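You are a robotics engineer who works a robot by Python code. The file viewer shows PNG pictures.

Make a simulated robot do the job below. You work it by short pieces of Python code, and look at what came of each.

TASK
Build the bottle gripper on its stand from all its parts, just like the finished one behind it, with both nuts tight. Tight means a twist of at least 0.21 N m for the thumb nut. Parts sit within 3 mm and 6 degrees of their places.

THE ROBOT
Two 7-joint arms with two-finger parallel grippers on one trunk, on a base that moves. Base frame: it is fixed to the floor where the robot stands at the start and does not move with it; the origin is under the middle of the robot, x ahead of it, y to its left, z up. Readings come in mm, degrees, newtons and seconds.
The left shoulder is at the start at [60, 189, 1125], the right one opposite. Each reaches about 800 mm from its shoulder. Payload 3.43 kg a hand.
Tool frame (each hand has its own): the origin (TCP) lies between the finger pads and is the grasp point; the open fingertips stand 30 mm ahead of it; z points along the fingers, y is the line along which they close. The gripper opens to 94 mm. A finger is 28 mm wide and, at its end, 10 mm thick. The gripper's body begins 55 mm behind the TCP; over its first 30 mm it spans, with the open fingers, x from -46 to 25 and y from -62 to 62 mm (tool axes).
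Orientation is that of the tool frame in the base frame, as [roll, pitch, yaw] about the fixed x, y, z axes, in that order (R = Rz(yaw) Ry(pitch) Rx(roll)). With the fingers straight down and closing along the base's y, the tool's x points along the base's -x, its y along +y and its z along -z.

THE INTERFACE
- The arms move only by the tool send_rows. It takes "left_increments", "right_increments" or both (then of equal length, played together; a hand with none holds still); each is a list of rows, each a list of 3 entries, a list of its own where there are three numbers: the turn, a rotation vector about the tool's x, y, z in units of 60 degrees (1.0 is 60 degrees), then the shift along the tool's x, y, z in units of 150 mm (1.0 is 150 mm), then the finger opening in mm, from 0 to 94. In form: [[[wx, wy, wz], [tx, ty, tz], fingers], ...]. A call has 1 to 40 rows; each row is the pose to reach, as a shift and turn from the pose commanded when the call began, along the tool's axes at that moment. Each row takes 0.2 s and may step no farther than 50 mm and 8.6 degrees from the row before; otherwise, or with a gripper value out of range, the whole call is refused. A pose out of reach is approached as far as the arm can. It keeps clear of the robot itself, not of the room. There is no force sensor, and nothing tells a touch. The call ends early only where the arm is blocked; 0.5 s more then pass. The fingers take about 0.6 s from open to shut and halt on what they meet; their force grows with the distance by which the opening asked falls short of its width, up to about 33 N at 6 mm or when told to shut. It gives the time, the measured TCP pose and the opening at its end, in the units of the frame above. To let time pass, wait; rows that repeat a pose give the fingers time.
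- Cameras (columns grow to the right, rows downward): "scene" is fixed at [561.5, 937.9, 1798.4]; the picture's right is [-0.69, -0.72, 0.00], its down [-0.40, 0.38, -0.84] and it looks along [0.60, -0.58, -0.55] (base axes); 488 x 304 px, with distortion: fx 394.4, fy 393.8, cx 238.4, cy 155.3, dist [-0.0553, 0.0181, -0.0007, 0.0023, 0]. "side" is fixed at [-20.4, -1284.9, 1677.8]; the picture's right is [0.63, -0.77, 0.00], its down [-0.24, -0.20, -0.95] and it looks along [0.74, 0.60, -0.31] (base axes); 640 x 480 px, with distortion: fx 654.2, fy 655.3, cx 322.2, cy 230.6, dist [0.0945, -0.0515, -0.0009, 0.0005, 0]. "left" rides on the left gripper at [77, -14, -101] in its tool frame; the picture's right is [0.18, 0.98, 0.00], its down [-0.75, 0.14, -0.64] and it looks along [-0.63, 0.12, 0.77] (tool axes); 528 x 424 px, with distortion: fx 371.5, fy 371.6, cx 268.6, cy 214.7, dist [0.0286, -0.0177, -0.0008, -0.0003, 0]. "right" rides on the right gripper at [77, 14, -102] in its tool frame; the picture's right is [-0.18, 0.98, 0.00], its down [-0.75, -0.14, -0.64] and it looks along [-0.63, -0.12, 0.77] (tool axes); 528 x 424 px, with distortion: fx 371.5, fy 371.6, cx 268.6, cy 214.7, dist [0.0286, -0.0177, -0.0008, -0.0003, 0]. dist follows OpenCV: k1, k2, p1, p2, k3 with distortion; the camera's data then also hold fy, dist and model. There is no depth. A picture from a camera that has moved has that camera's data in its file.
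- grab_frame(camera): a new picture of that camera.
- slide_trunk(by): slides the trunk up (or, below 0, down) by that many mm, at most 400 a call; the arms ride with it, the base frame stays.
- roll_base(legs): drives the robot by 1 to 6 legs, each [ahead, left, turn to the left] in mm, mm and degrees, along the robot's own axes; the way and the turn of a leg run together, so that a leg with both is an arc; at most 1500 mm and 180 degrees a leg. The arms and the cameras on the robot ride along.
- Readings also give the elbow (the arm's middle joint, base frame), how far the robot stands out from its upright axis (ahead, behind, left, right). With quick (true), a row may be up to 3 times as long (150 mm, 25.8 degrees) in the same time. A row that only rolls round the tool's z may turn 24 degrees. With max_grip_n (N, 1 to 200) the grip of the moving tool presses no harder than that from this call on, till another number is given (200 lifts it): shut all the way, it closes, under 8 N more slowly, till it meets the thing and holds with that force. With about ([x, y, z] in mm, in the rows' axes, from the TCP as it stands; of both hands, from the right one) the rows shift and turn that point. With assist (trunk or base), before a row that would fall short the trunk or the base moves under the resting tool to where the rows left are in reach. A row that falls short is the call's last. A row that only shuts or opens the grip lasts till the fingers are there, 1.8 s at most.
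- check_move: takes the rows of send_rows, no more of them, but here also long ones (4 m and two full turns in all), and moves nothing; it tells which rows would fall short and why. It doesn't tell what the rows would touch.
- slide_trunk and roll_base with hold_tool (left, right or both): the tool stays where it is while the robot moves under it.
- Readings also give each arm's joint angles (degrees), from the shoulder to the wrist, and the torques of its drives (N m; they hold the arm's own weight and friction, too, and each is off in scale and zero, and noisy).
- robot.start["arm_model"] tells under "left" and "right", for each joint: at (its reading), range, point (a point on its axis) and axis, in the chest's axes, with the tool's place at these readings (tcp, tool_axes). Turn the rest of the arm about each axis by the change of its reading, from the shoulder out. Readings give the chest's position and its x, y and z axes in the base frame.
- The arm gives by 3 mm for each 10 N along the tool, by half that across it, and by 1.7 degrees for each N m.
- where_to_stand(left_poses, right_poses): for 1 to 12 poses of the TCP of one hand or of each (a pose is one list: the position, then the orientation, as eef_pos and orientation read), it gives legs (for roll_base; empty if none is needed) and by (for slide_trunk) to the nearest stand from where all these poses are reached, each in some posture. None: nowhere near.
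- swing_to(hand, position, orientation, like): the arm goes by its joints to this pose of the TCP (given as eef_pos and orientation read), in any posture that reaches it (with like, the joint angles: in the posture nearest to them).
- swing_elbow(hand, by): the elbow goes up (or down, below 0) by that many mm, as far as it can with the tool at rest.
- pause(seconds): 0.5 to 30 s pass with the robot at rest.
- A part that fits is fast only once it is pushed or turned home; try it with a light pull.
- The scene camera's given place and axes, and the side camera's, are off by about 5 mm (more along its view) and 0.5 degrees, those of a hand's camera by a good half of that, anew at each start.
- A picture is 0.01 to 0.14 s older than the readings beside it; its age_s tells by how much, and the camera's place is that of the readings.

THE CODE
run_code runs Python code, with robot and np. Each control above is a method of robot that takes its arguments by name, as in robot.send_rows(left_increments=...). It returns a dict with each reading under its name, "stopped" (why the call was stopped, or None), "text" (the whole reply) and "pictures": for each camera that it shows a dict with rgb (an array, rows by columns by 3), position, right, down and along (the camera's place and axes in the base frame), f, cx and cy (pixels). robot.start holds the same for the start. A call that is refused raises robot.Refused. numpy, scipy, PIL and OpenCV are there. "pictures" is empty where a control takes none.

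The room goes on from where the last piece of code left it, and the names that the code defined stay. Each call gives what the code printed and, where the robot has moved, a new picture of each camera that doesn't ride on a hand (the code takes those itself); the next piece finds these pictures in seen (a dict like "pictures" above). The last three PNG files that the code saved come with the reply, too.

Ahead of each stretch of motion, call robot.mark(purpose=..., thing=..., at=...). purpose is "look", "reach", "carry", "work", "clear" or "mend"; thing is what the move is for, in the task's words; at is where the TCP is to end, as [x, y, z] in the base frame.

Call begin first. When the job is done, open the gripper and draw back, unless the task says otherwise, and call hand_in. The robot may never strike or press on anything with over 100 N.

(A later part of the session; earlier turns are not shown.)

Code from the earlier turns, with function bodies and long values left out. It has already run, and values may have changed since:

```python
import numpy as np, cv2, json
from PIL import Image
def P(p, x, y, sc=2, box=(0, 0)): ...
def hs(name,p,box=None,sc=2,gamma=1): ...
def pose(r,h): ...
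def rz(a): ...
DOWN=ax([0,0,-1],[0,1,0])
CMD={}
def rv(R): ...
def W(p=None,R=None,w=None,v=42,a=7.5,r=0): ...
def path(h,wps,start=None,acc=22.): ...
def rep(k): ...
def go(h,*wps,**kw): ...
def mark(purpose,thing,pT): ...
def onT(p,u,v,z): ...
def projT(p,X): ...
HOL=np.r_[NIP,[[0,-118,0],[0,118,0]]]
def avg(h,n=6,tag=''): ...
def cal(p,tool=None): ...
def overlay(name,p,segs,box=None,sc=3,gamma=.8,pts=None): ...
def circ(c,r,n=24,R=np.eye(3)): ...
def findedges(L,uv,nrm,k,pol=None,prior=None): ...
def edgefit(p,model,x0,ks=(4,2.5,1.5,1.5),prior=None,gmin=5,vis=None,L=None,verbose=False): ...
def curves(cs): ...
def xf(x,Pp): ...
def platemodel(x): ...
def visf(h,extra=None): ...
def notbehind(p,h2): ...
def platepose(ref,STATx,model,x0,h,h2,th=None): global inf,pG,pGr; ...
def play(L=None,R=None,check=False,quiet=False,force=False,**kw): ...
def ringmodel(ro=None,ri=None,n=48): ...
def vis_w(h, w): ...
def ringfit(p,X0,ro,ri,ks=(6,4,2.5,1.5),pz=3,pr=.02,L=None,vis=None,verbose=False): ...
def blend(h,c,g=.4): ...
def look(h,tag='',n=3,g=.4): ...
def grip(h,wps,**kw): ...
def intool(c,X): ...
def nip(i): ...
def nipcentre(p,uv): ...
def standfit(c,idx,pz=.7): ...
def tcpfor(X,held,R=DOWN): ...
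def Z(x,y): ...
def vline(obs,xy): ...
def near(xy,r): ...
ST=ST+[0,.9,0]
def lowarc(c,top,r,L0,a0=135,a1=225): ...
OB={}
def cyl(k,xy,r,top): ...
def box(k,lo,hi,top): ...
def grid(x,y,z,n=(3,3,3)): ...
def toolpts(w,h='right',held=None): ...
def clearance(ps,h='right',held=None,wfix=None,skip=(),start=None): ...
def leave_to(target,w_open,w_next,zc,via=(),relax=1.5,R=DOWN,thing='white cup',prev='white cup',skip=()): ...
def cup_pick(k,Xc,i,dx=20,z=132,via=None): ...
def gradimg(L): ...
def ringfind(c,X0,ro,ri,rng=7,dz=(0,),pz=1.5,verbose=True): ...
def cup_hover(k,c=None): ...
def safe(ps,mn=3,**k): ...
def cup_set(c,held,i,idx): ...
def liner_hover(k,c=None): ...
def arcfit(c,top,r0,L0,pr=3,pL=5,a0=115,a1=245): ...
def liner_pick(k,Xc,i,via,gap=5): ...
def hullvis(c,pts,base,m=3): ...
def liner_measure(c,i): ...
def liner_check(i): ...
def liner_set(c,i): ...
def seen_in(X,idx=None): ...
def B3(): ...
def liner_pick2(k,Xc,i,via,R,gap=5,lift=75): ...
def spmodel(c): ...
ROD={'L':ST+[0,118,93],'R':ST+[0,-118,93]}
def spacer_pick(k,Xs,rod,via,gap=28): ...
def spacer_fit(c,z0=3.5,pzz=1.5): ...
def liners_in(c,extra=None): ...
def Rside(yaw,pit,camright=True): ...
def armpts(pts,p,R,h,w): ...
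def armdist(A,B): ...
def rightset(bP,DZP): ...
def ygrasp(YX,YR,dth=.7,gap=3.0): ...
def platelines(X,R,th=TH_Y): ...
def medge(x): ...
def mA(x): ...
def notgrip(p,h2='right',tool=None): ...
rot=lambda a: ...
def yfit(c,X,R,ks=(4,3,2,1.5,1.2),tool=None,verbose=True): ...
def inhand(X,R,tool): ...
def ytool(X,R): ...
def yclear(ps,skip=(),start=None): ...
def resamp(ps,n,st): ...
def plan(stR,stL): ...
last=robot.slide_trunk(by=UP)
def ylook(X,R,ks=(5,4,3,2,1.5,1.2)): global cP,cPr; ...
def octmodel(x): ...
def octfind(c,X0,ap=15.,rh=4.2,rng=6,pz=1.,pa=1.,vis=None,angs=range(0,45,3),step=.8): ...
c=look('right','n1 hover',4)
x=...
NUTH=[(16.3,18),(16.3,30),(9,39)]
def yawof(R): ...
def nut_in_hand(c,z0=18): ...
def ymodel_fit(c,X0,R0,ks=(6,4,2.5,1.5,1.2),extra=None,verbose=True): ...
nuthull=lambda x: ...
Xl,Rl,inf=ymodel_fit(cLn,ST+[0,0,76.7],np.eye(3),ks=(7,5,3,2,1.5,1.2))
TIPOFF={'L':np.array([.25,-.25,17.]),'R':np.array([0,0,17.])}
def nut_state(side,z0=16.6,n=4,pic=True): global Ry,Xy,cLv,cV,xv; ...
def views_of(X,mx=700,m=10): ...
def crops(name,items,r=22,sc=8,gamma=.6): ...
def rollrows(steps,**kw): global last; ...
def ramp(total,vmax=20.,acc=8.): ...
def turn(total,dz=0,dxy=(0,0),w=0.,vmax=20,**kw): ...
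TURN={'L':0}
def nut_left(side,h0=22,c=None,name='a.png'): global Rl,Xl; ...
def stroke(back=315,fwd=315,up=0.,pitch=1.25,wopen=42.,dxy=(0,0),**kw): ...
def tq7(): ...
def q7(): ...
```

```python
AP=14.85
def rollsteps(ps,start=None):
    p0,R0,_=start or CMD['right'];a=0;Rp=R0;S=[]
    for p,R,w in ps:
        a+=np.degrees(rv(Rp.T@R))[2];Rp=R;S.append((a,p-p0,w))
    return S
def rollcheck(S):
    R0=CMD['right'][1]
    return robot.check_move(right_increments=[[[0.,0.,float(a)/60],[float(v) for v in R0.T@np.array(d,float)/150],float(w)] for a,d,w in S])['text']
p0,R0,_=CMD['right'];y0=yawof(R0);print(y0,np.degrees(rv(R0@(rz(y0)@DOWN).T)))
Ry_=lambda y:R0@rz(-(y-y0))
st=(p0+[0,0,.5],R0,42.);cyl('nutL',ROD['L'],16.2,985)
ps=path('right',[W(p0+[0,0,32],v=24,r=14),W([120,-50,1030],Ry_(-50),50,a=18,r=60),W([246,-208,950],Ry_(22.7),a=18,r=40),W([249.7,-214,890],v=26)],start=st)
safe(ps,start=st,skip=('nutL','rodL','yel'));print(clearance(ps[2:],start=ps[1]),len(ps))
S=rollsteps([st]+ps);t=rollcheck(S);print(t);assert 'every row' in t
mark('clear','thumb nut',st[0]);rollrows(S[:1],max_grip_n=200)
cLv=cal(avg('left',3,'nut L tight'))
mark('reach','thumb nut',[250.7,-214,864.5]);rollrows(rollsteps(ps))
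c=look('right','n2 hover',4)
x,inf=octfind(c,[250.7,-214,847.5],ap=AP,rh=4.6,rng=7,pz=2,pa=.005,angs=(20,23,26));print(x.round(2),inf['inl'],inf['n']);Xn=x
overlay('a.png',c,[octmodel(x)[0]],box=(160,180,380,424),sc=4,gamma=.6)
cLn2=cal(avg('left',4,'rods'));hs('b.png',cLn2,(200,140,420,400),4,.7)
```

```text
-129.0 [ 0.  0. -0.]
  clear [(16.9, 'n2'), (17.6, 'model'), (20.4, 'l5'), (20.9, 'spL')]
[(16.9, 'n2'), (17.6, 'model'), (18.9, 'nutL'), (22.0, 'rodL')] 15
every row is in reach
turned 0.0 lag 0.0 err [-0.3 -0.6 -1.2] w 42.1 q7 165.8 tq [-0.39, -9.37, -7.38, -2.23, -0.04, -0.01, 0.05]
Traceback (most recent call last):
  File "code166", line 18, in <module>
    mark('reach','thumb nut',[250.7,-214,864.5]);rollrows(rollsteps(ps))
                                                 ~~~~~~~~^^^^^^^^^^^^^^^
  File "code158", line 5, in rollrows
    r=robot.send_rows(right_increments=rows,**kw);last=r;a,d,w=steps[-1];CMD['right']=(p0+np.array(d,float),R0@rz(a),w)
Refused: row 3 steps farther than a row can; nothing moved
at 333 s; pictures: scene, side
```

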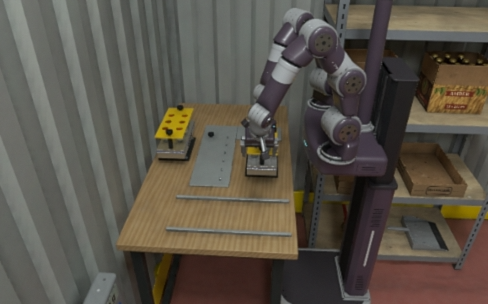

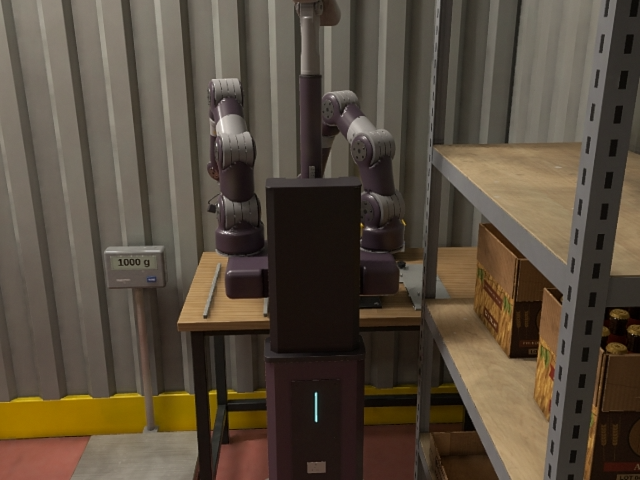

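```python
p0,R0,_=CMD['right']
ps=path('right',[W(p0+[0,0,34],Ry_(-114),v=24,a=8.2,r=14),W([120,-50,1030],Ry_(-45),50,a=8.2,r=60),W([244,-206,950],Ry_(16),a=8.2,r=40),W([249.7,-214,890],Ry_(22.7),v=26)])
safe(ps,skip=('nutL','rodL','yel'));print(clearance(ps[2:],start=ps[1]),len(ps))
play(R=ps)
c=look('right','n2 hover',4)
x,inf=octfind(c,[250.7,-214,847.5],ap=AP,rh=4.6,rng=7,pz=2,pa=.005,angs=(20,23,26));print(x.round(2),inf['inl'],inf['n']);Xn=x
overlay('a.png',c,[octmodel(x)[0]],box=(160,180,380,424),sc=4,gamma=.6)
cLn2=cal(avg('left',4,'rods'));hs('b.png',cLn2,(200,140,420,400),4,.7)
```

```text
clear [(16.9, 'n2'), (17.6, 'model'), (19.4, 'l5'), (20.0, 'spL')]
[(14.2, 'nutL'), (16.9, 'n2'), (17.6, 'model'), (22.4, 'rodL')] 21
right t 338.5 at [ 251.2 -212.5  887.3] err [ 1.5  1.5 -2.7] rot err [0.04, -0.09, -0.2] w 50.0 q [17.1, 64.0, 14.3, 57.4, 0.0, 44.2, -39.2] tq [-0.63, -17.19, -9.95, -3.93, -0.06, 0.0, 0.03] chest z 1196.0
  blend [1.8, 1.2, -2.3] [-0.02, -0.06, -0.22]
[ 249.4 -213.9  846.    14.8   22.9    4.6] 84 84
at 339 s; pictures: scene, side, a.png, b.png
```

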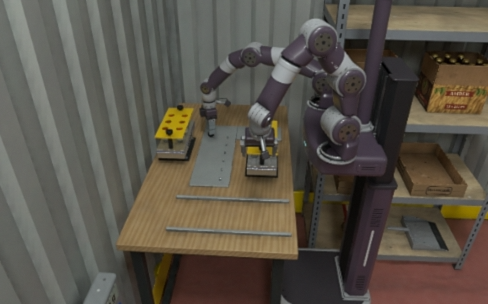

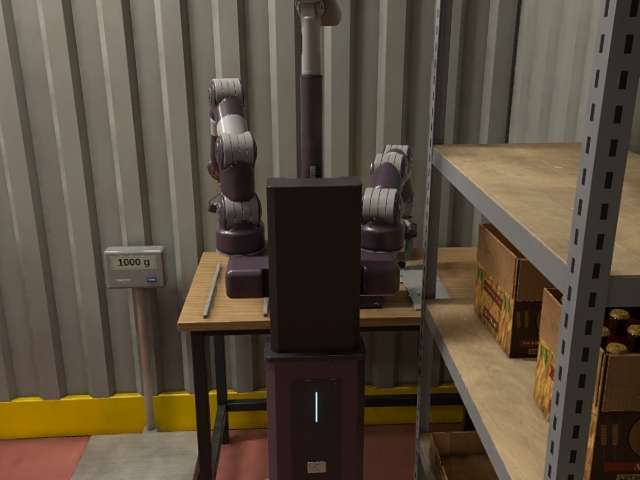

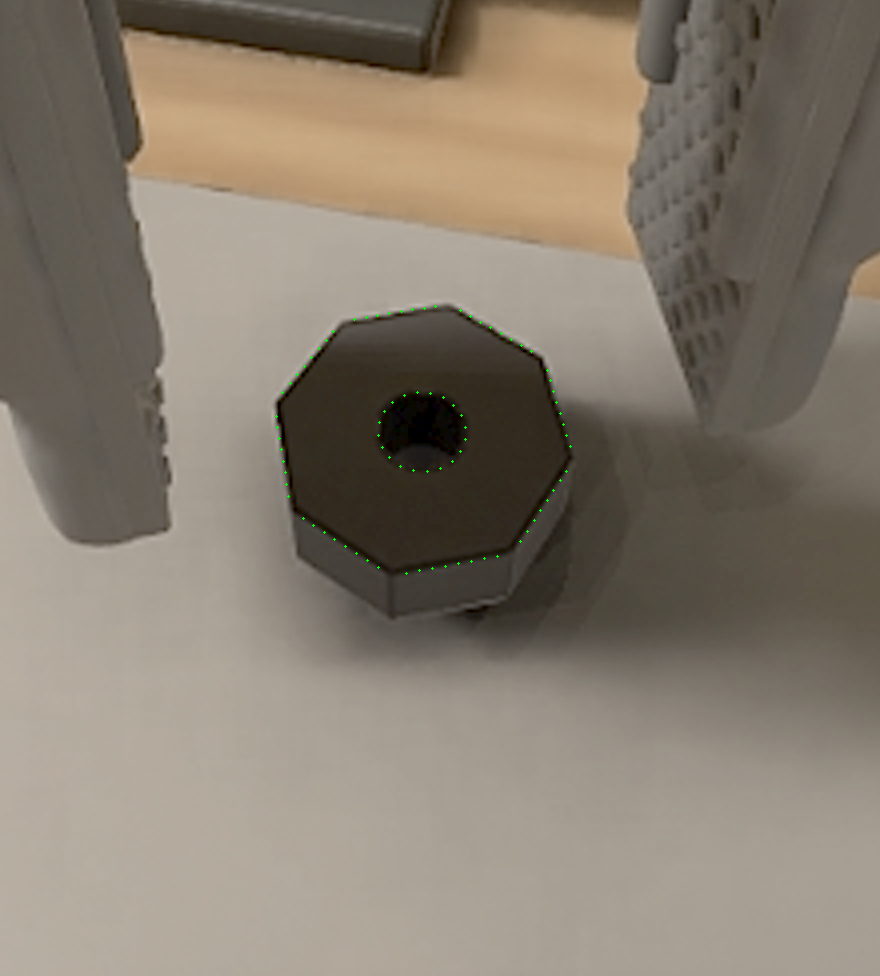

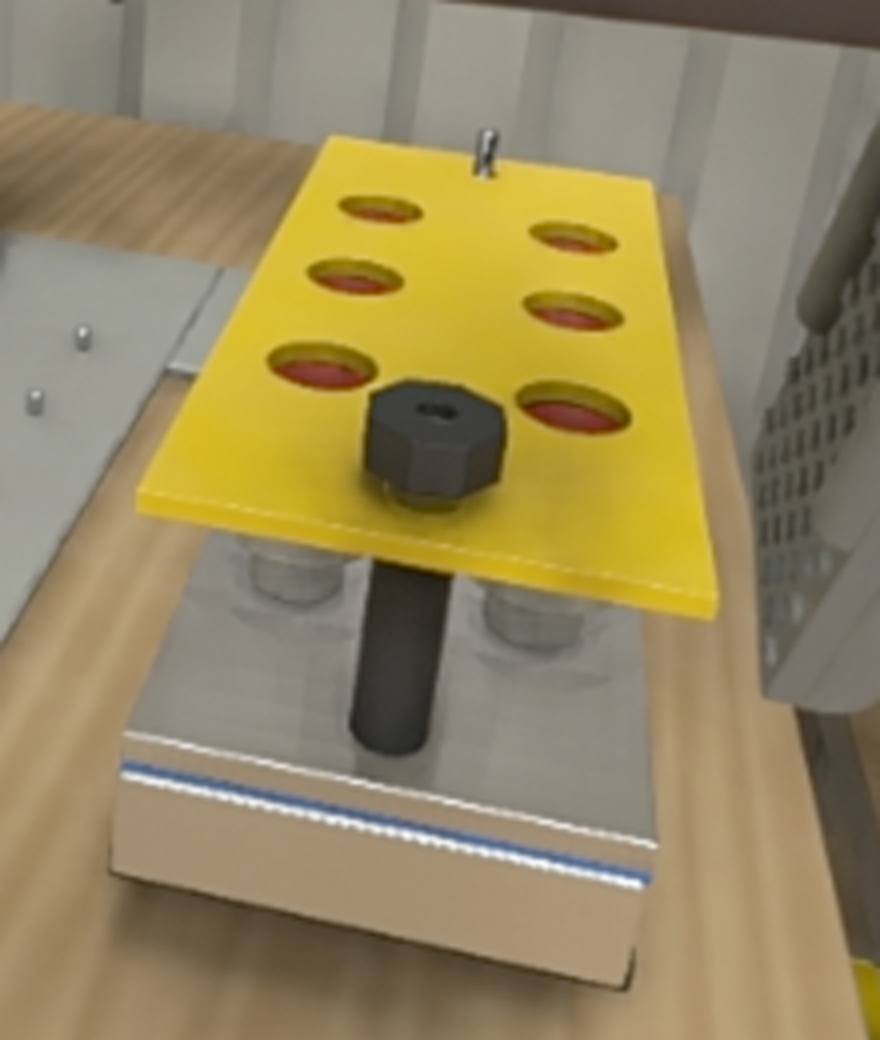

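```python
RHN=4.6
Rg=rz(Xn[4])@DOWN;YR_=147.5
ps=path('right',[W(Xn[:3]+[.2,.1,17.8],Rg,44,v=12)]);safe(ps,skip=('n2',))
p,R,_=ps[-1];st=(p,R,0.);end=ROD['R']+[0,0,37+20]
ps2=path('right',[W(p+[0,0,20],v=12),W(p+[-20,6,110],rz(55)@DOWN,v=36,a=8.2,r=40),W([100,-155,1044],rz(112)@DOWN,a=8.2,r=50),W(end,rz(YR_)@DOWN,v=30,a=8.2)],start=st);safe(ps2,held=NUTH,wfix=30,skip=('n2',),start=st)
t=play(R=ps+ps2,check=True);assert 'every row' in t,t
play(R=ps+[st],quiet=True);print('w',last['right_gripper_width']);assert 26<last['right_gripper_width']<32;OB.pop('n2')
cH=cal(avg('right',3,'nut held'));xh=nut_in_hand(cH,17)
mark('carry','thumb nut',ROD['R']+[0,0,25]);play(R=ps2)
cV=look('right','nut over',4);xv=nut_in_hand(cV,17)
Xy,Ry,inf=ymodel_fit(cV,ST+[0,0,76.7],np.eye(3),extra=nuthull(xv));hR=HOL[6]@Ry.T+Xy;print(Xy,np.degrees(rv(Ry)),hR,xv[:3])
overlay('a.png',cV,platelines(Xy,Ry)+[octmodel(xv)[0]],box=(60,150,470,424),sc=3,gamma=.7)
overlay('b.png',cV,[circ(hR+[0,0,17],3,16),circ(hR,4.66,16)],box=(240,285,290,340),sc=16,gamma=.7)
Xl,Rl,inf=ymodel_fit(cLn2,Xl,Rl,ks=(3,2,1.5,1.2));hl=HOL[6]@Rl.T+Xl;print(Xl,np.degrees(rv(Rl)))
overlay('c.png',cLn2,[circ(hl+[0,0,17],3,12),circ(hl,4.66,12),circ(hl+[0,0,15],4,12)],box=(310,166,334,192),sc=32,gamma=.7)
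```

```text
clear [(8.8, 'board'), (12.8, 'table'), (15.7, 'model'), (95.5, 'board2')]
  clear [(15.8, 'model'), (17.0, 'rodR'), (34.0, 'yel'), (40.5, 'spR')]
w 28.7
nut in tool [-0.73, 0.27, 16.36] angle -0.61 45 51
right t 344.4 at [  -4.3 -119.8 1038.5] err [-1.3 -1.2  0.5] rot err [0.03, -0.14, 0.4] w 28.7 q [13.2, -2.3, 32.3, 124.9, 0.0, 24.9, -160.7] tq [-0.6, -6.17, -7.13, -2.96, 0.06, 0.05, 0.04] chest z 1195.6
  blend [-1.5, -1.1, 0.6] [-0.04, -0.08, 0.44]
nut in tool [-0.81, 0.4, 16.54] angle 0.47 36 51
edges 176 of 340 med res 0.09 inl 168
[ -2.7  -1.4 964.9] [ 0.2 -0.5 -0.4] [  -3.6 -119.4  964.6] [  -5.4 -119.6 1022.1]
edges 316 of 340 med res 0.08 inl 299
[ -2.8  -0.4 964.6] [-0.1 -0.3 -0.3]

Python died in this piece (out of memory, or a crash in a library). The names are as they were before it; the robot is as its last call left it.
at 344 s; pictures: scene, side, a.png, b.png
```

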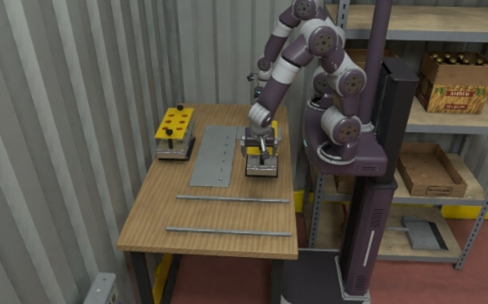

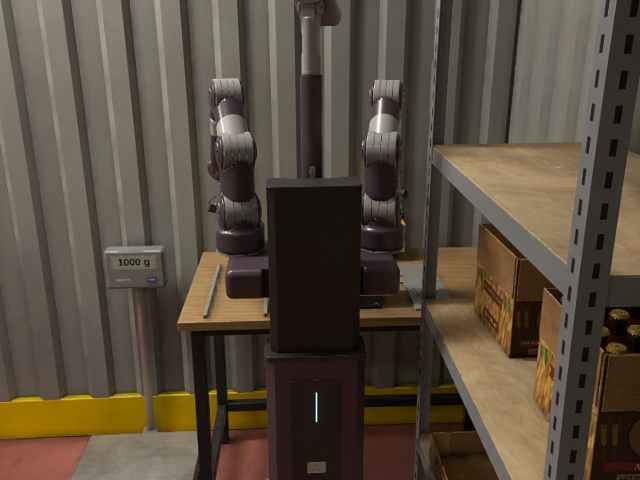

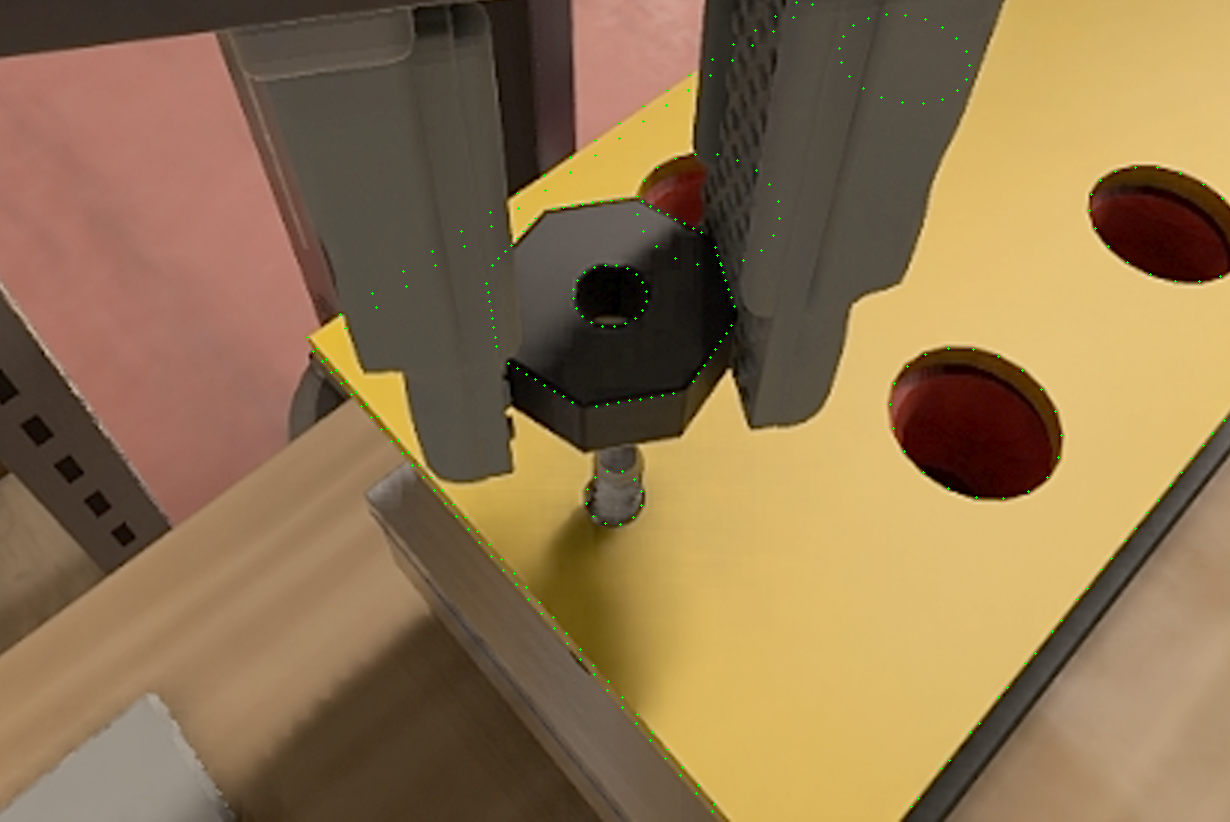

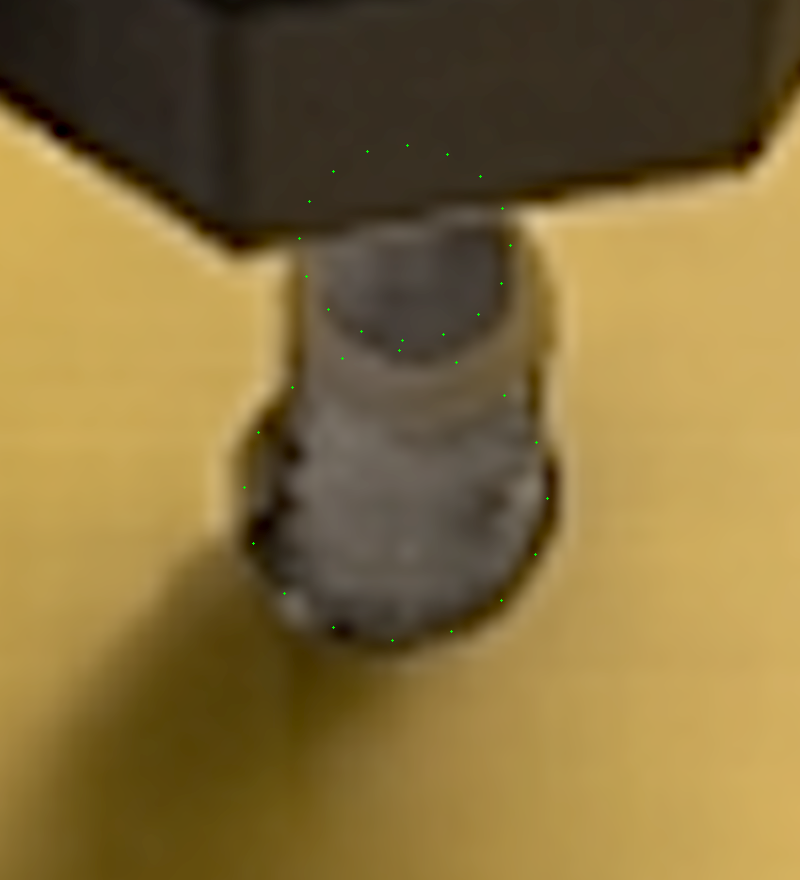

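```python
r=robot.grab_frame(camera='right');print([k for k in r if k not in('pictures','text')])
last=r if 'right_joint angles' in r else robot.pause(seconds=.5)
RHN=4.6;YR_=147.5;OB.pop('n2',None)
CMD['right']=(pose(last,'right')[0],rz(YR_)@DOWN,0.);rep('right')
cV=look('right','nut over',4);xv=nut_in_hand(cV,17)
Xy,Ry,inf=ymodel_fit(cV,ST+[0,0,76.7],np.eye(3),extra=nuthull(xv));hR=HOL[6]@Ry.T+Xy;print(Xy,np.degrees(rv(Ry)),hR,xv[:3])
tip=onT(*P(cV,420,264,16,(240,285)),hR[2]+17);print('tip-hole',(tip-hR).round(2))
Xl,Rl,inf=ymodel_fit(cLn2,Xl,Rl,ks=(3,2,1.5,1.2));hl=HOL[6]@Rl.T+Xl
def zoom(name,c,segs,box,sc,gamma=.7):
    im=c['rgb'][::-1,::-1][box[1]:box[3],box[0]:box[2]];im=np.ascontiguousarray((255*(cv2.resize(np.ascontiguousarray(im),None,fx=sc,fy=sc,interpolation=cv2.INTER_CUBIC)/255.)**gamma).astype(np.uint8))
    for S_ in segs:
        for u,v in projT(c,np.array(S_,float)): cv2.circle(im,(int(round((527-u-box[0]+.5)*sc-.5)),int(round((423-v-box[1]+.5)*sc-.5))),2,(0,255,0),-1)
    Image.fromarray(im).save(name)
zoom('c.png',cLn2,[circ(hl+[0,0,17],3,12),circ(hl,4.66,12),circ(hl+[0,0,15],4,12)],(310,166,334,192),30)
```

```text
['stopped', 'taken']
right t 344.9 at [  -4.2 -119.8 1038.6] err [0. 0. 0.] rot err [0.08, -0.05, 0.3] w 28.7 q [13.2, -2.2, 32.3, 124.9, 0.0, 25.0, -160.6] tq [-0.32, -6.58, -6.76, -2.53, -0.04, -0.01, 0.02] chest z 1195.6
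  blend [-0.2, 0.0, 0.1] [-0.0, -0.03, 0.32]
nut in tool [-0.79, 0.4, 16.51] angle 0.48 35 51
edges 178 of 340 med res 0.09 inl 165
[ -2.9  -1.4 964.9] [ 0.1 -0.5 -0.3] [  -3.6 -119.4  964.6] [  -5.2 -119.7 1022.2]
tip-hole [ 1.  -0.1 17. ]
edges 316 of 340 med res 0.08 inl 299
at 345 s; pictures: scene, side, c.png
```

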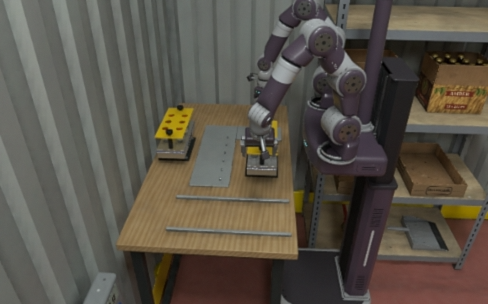

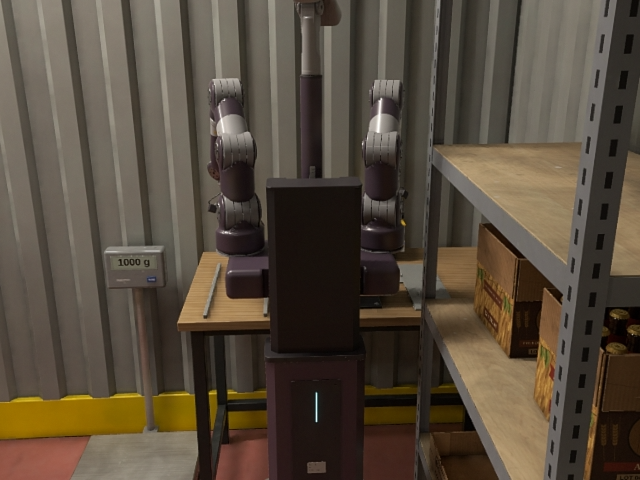

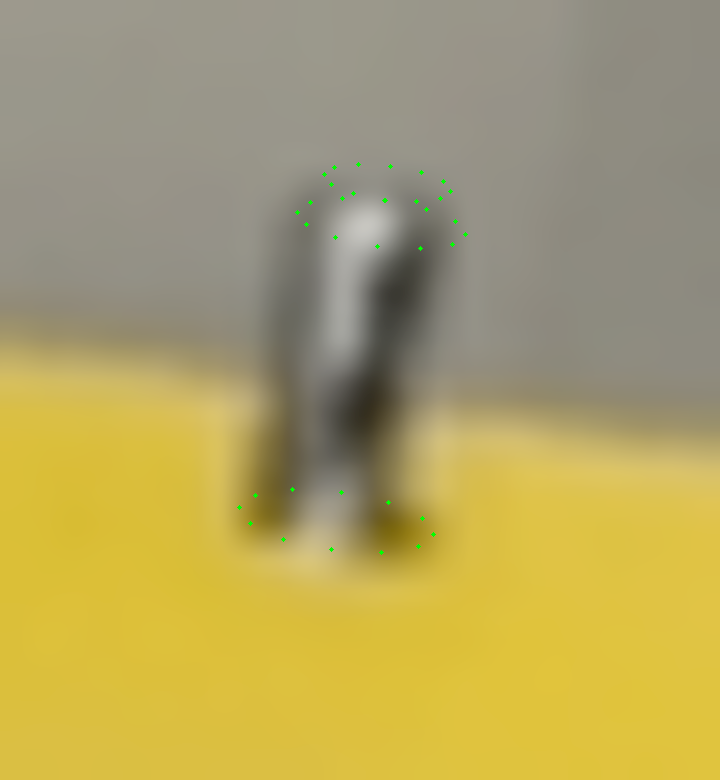

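```python
TIPOFF['R']=np.array([.75,.05,16.6])
def nut_state(side,z0=16.6,n=4,pic=True):
    global cV,xv,Xy,Ry,cLv
    cV=cal(avg('right',n,'nut'));xv=nut_in_hand(cV,z0)
    Xy,Ry,inf=ymodel_fit(cV,Xy,Ry,ks=(5,3,2,1.5,1.2),extra=nuthull(xv));h=HOL[7 if side=='L' else 6]@Ry.T+Xy
    e=xv[:3]-h-TIPOFF[side]*[1,1,0];print('nut top - rod xy, above plate',e.round(2).tolist(),'hole',h.round(1),'tilt',np.degrees(rv(Ry)).round(2).tolist())
    if pic:
        zoom('a.png',cV,[octmodel(xv)[0]],(100,170,430,400),3)
        cLv=cal(avg('left',3,'nut'));zoom('b.png',cLv,[],(290,145,355,205),13)
    return e
d=hR+TIPOFF['R']-xv[:3];p0=CMD['right'][0];print(d)
mark('carry','thumb nut',ROD['R']+[0,0,25])
go('right',W(p0+[d[0]*.78,d[1],d[2]+20+2.5],v=10))
e=nut_state('R')
```

```text
[  2.3   0.3 -41. ]
right t 345.9 at [  -1.9 -120.4 1020.3] err [ 0.6 -0.9  0.1] rot err [0.08, -0.04, 0.17] w 28.7 q [13.2, 0.4, 34.4, 123.8, 0.0, 21.4, -160.5] tq [-0.66, -7.47, -6.98, -2.29, -0.04, -0.09, 0.03] chest z 1195.6
nut in tool [-0.59, 0.31, 16.16] angle -0.61 41 51
edges 129 of 340 med res 0.1 inl 128
nut top - rod xy, above plate [-0.0, -0.55, 39.75] hole [  -3.5 -119.6  964.9] tilt [0.16, -0.53, -0.17]
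at 346 s; pictures: scene, side, a.png, b.png
```

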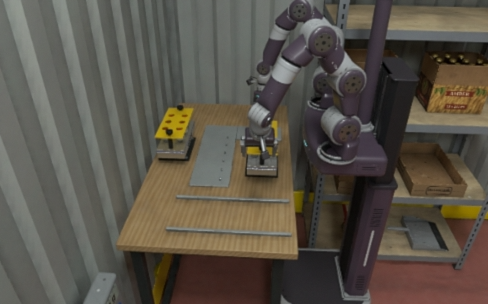

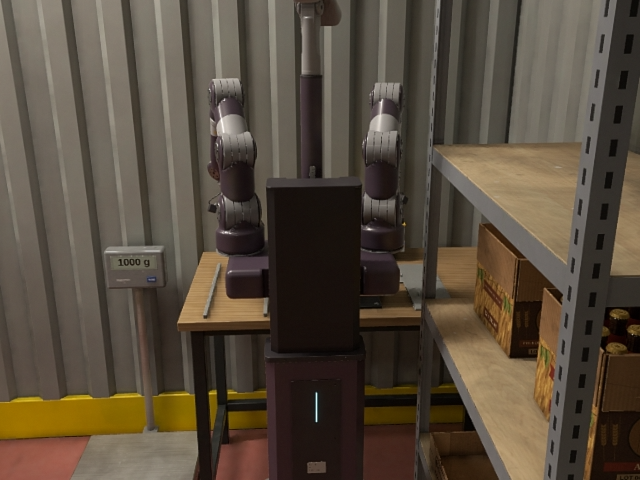

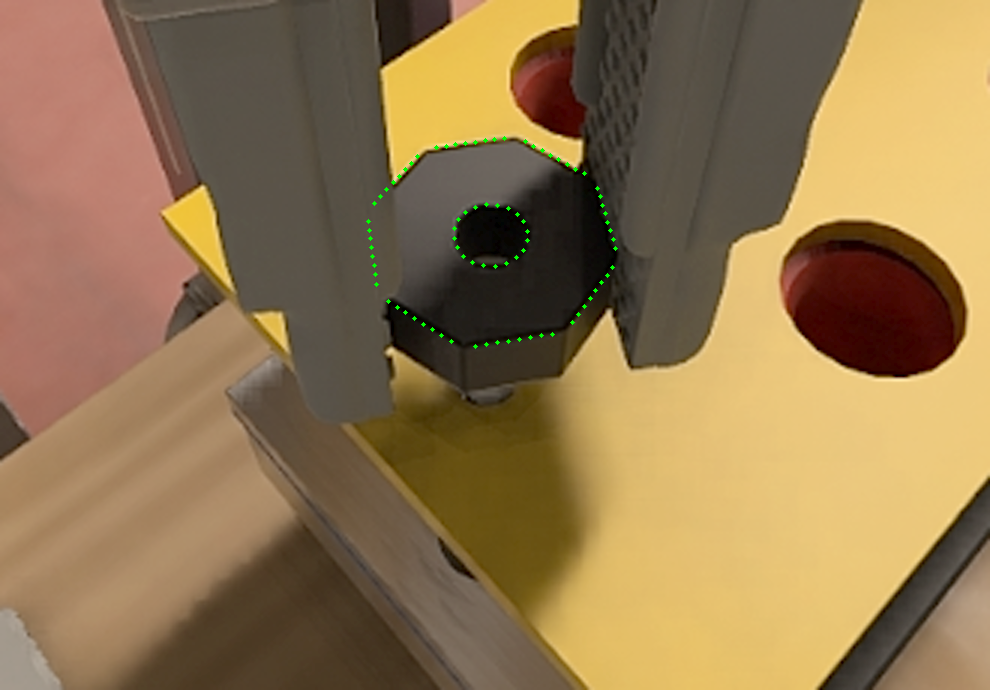

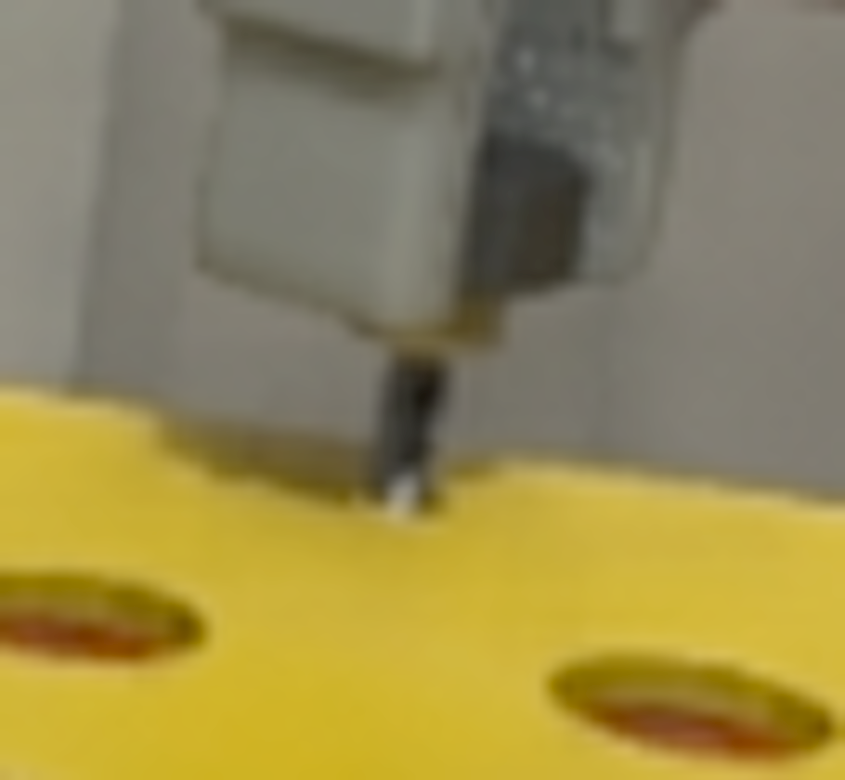

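```python
mark('work','thumb nut',CMD['right'][0]-[0,0,20])
p0=CMD['right'][0];go('right',W(p0+[-.1,.5,-2],v=3,r=1),W(p0+[-.2,.5,-7],v=4,r=1),W(p0+[-.3,.5,-16.8],v=6))
e=nut_state('R')
```

```text
right t 347.0 at [  -0.5 -119.7 1006. ] err [ 2.3 -0.8  2.6] rot err [-0.05, -0.07, 0.07] w 28.7 q [13.1, 2.4, 36.2, 122.9, -0.2, 18.3, -160.2] tq [-0.56, -6.01, -5.39, -0.9, 0.04, 0.03, -0.02] chest z 1195.8
nut in tool [-0.78, 0.22, 16.54] angle -0.4 45 51
edges 116 of 340 med res 0.07 inl 115
nut top - rod xy, above plate [-0.16, -0.25, 24.7] hole [  -2.7 -119.3  964.4] tilt [0.18, -0.56, -0.22]
at 347 s; pictures: scene, side, a.png, b.png
```

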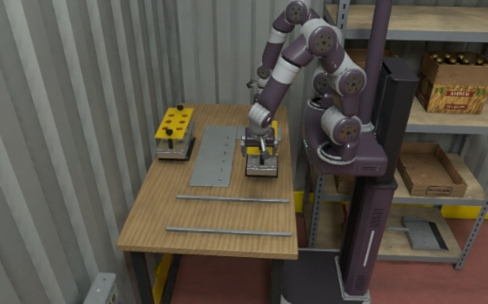

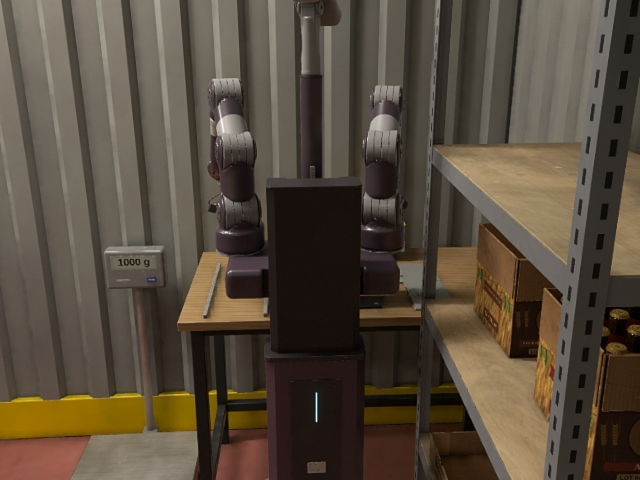

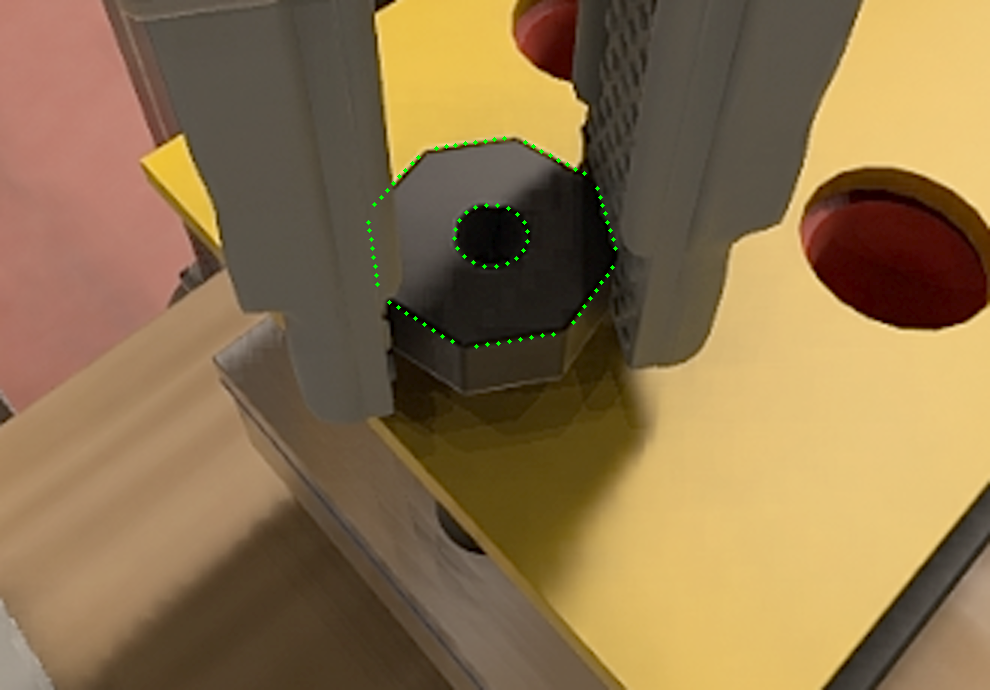

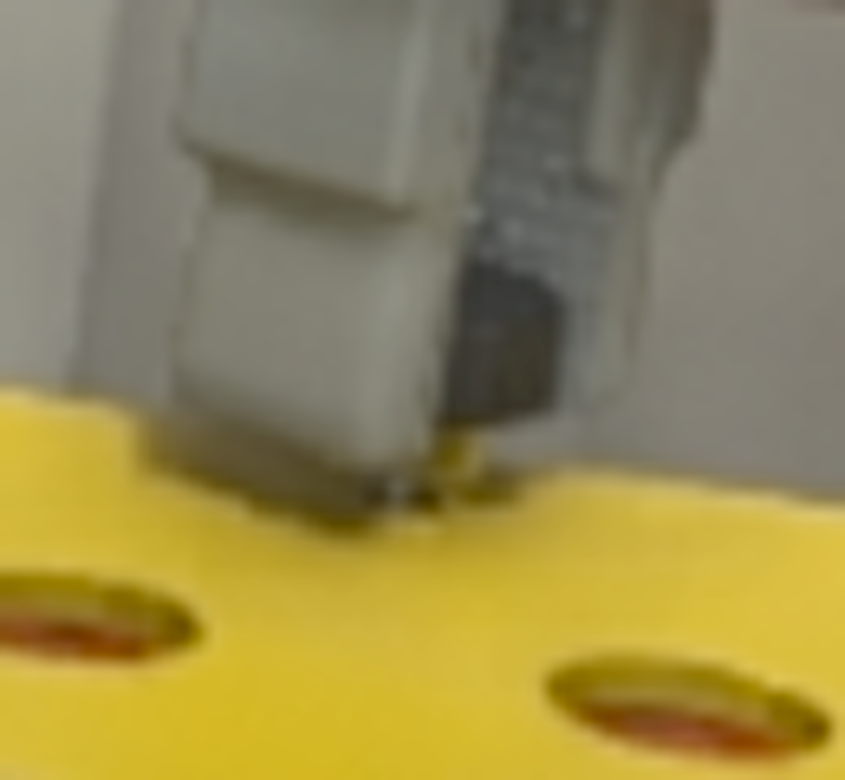

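```python
turn(315,dz=-1.0,vmax=21);TURN['R']=315
e=nut_state('R')
```

```text
turned 315.0 lag -0.03 err [ 0.6 -0.6  2.9] w 28.7 q7 153.9 tq [0.57, -6.06, -5.43, -0.89, -0.11, 0.17, 0.07]
nut in tool [-0.84, 0.2, 16.71] angle -0.28 41 47
edges 78 of 340 med res 0.11 inl 78
nut top - rod xy, above plate [-0.08, -0.46, 23.41] hole [  -3.2 -119.3  964.7] tilt [0.54, -0.32, -0.28]
at 351 s; pictures: scene, side, a.png, b.png
```

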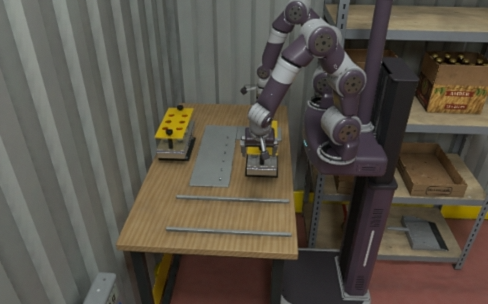

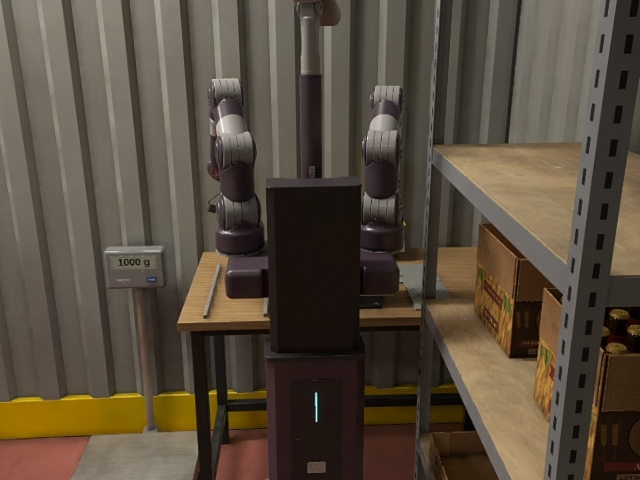

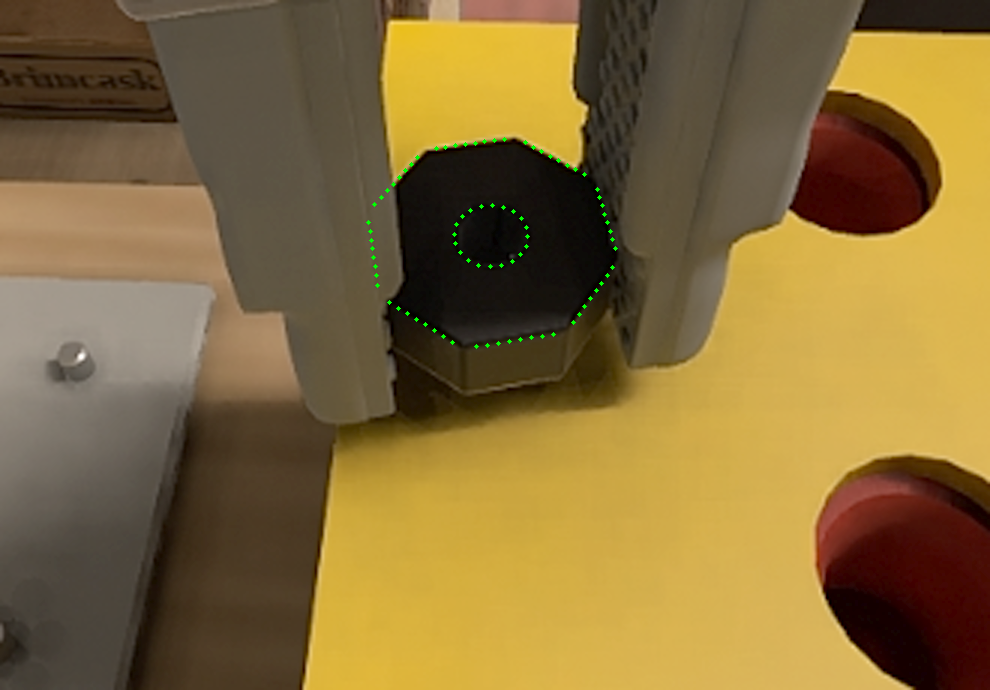

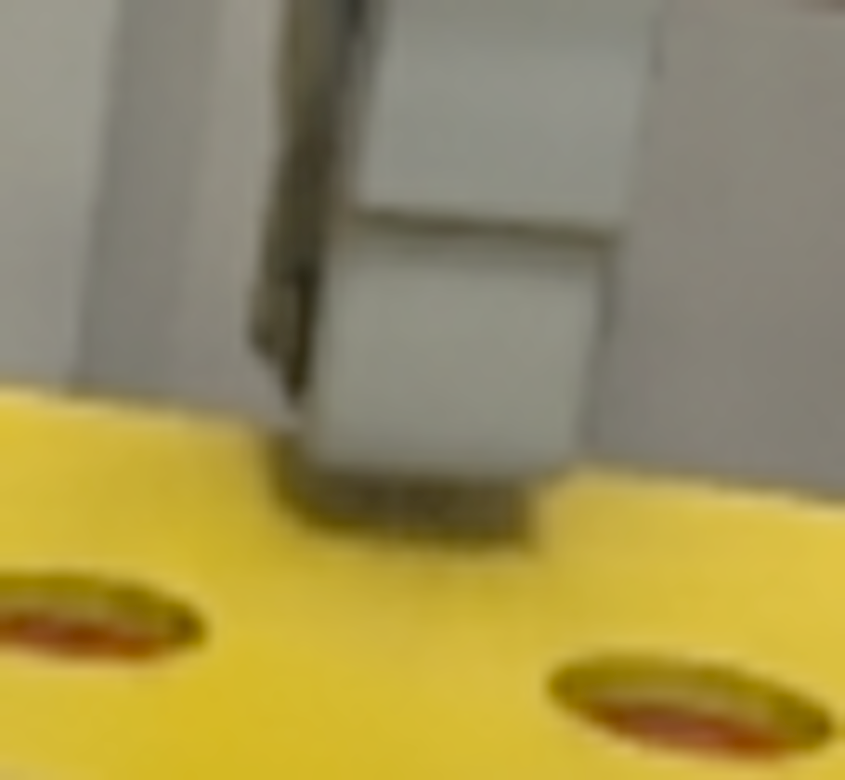

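```python
for up in(2.2,0.,0.):
    stroke(up=up);TURN['R']+=315
    e=nut_state('R',pic=(TURN['R']>1200))
    if tq7()>.12 or e[2]<20.6: break
print(TURN)
```

```text
33 rows
turned 0.0 lag -0.33 err [ 1.1 -0.2  0.4] w 28.7 q7 154.0 tq [0.33, -7.46, -7.38, -2.65, -0.18, -0.18, 0.06]
nut in tool [-0.21, 0.2, 16.86] angle -0.53 45 46
edges 79 of 340 med res 0.11 inl 79
nut top - rod xy, above plate [0.02, -0.44, 22.41] hole [  -2.7 -118.9  964.8] tilt [0.46, -0.36, -0.54]
33 rows
turned 0.0 lag -0.33 err [0.5 0.3 0.5] w 28.7 q7 154.5 tq [-0.26, -8.29, -7.39, -2.28, 0.01, -0.2, -0.09]
nut in tool [0.07, 0.31, 16.21] angle -0.54 42 44
edges 78 of 340 med res 0.12 inl 78
nut top - rod xy, above plate [0.17, -0.48, 21.48] hole [  -2.7 -119.2  965. ] tilt [0.45, -0.36, -0.29]
33 rows
turned 0.0 lag -0.23 err [ 0.8 -0.9  0.8] w 28.7 q7 154.3 tq [-0.18, -7.62, -7.16, -2.01, -0.07, 0.0, 0.06]
nut in tool [-0.22, 0.24, 16.64] angle -0.36 46 48
edges 77 of 340 med res 0.1 inl 77
nut top - rod xy, above plate [0.08, -0.42, 20.27] hole [  -3.6 -119.5  964.8] tilt [0.43, -0.37, -0.21]
{'L': 1540, 'R': 1260}
at 374 s; pictures: scene, side, a.png, b.png
```

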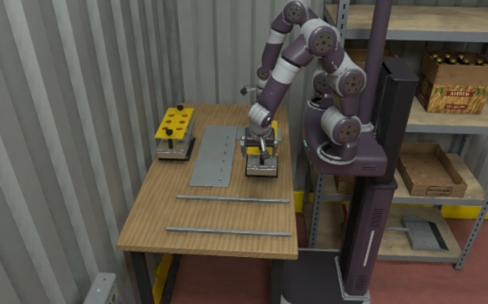

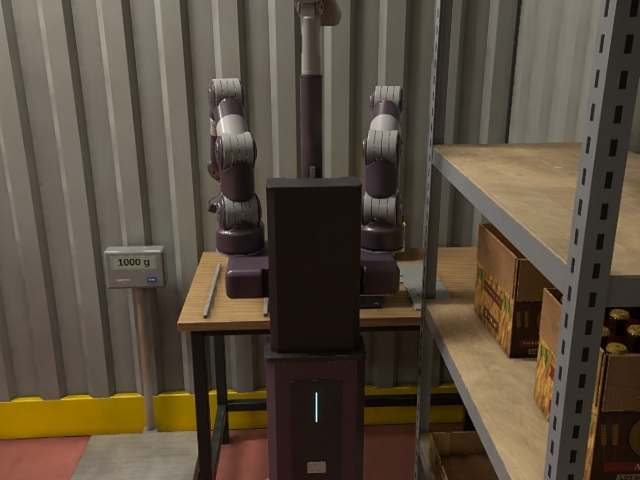

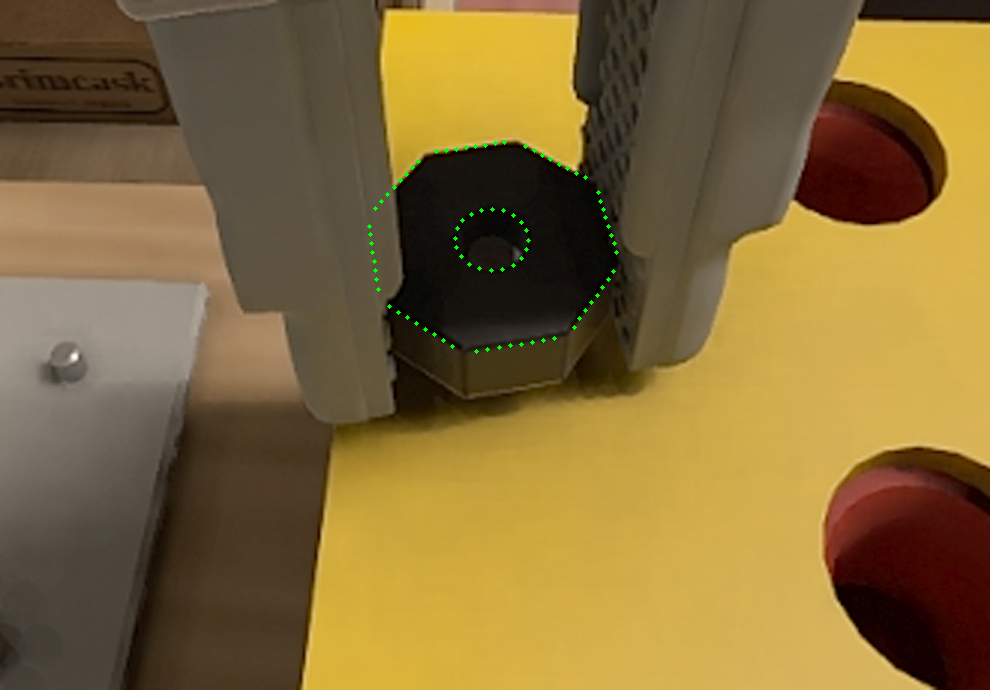

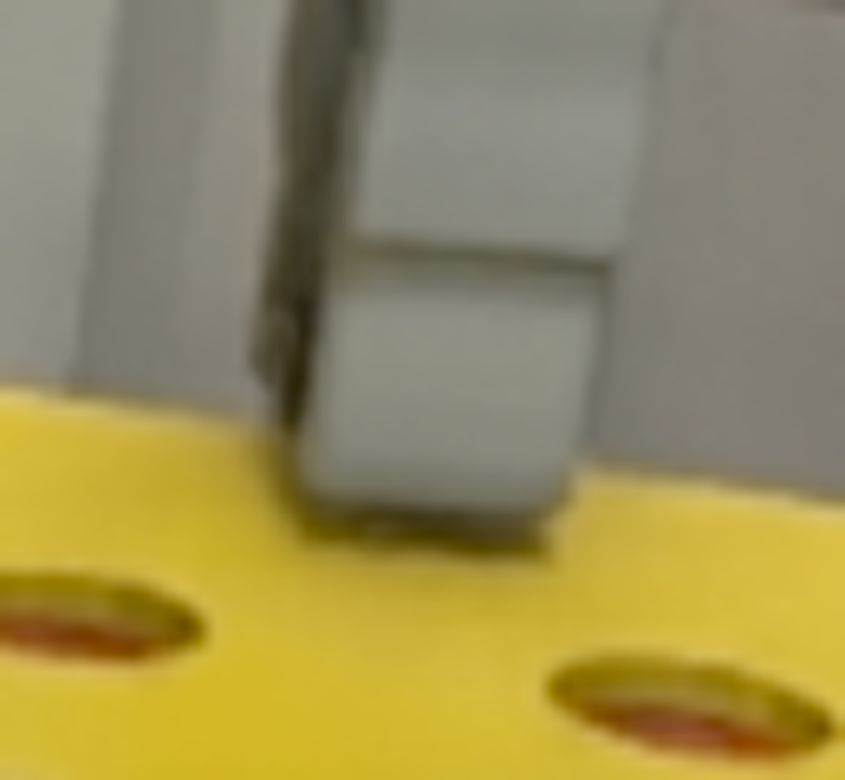

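```python
stroke(fwd=200,up=0.,max_grip_n=20);TURN['R']+=200
while tq7()<.34 and q7()<150 and last['right_gripper_width']<30.4:
    a=float(min(np.clip((.38-tq7())/.0024,15,45),168-q7()));turn(a,dz=-a*.002,vmax=12);TURN['R']+=a
print(TURN)
e=nut_state('R')
```

```text
28 rows
turned -115.0 lag 0.07 err [-0.2 -0.   2.5] w 29.0 q7 39.0 tq [0.37, -7.63, -7.5, -3.06, 0.12, -0.7, 0.18]
turned 45.0 lag 0.07 err [0.1 0.1 2.5] w 28.8 q7 83.9 tq [0.57, -7.68, -7.56, -2.79, 0.15, -0.57, 0.23]
turned 45.0 lag 0.37 err [ 0.2 -0.3  2.3] w 28.8 q7 128.1 tq [0.51, -7.57, -7.47, -3.02, 0.14, -0.3, 0.38]
{'L': 1540, 'R': 1550.0}
nut in tool [-1.46, -0.22, 19.31] angle 0.5 43 50
edges 65 of 340 med res 0.09 inl 65
nut top - rod xy, above plate [-1.35, -1.06, 17.61] hole [  -3.6 -119.4  965.2] tilt [0.44, -0.19, -0.31]
at 383 s; pictures: scene, side, a.png, b.png
```

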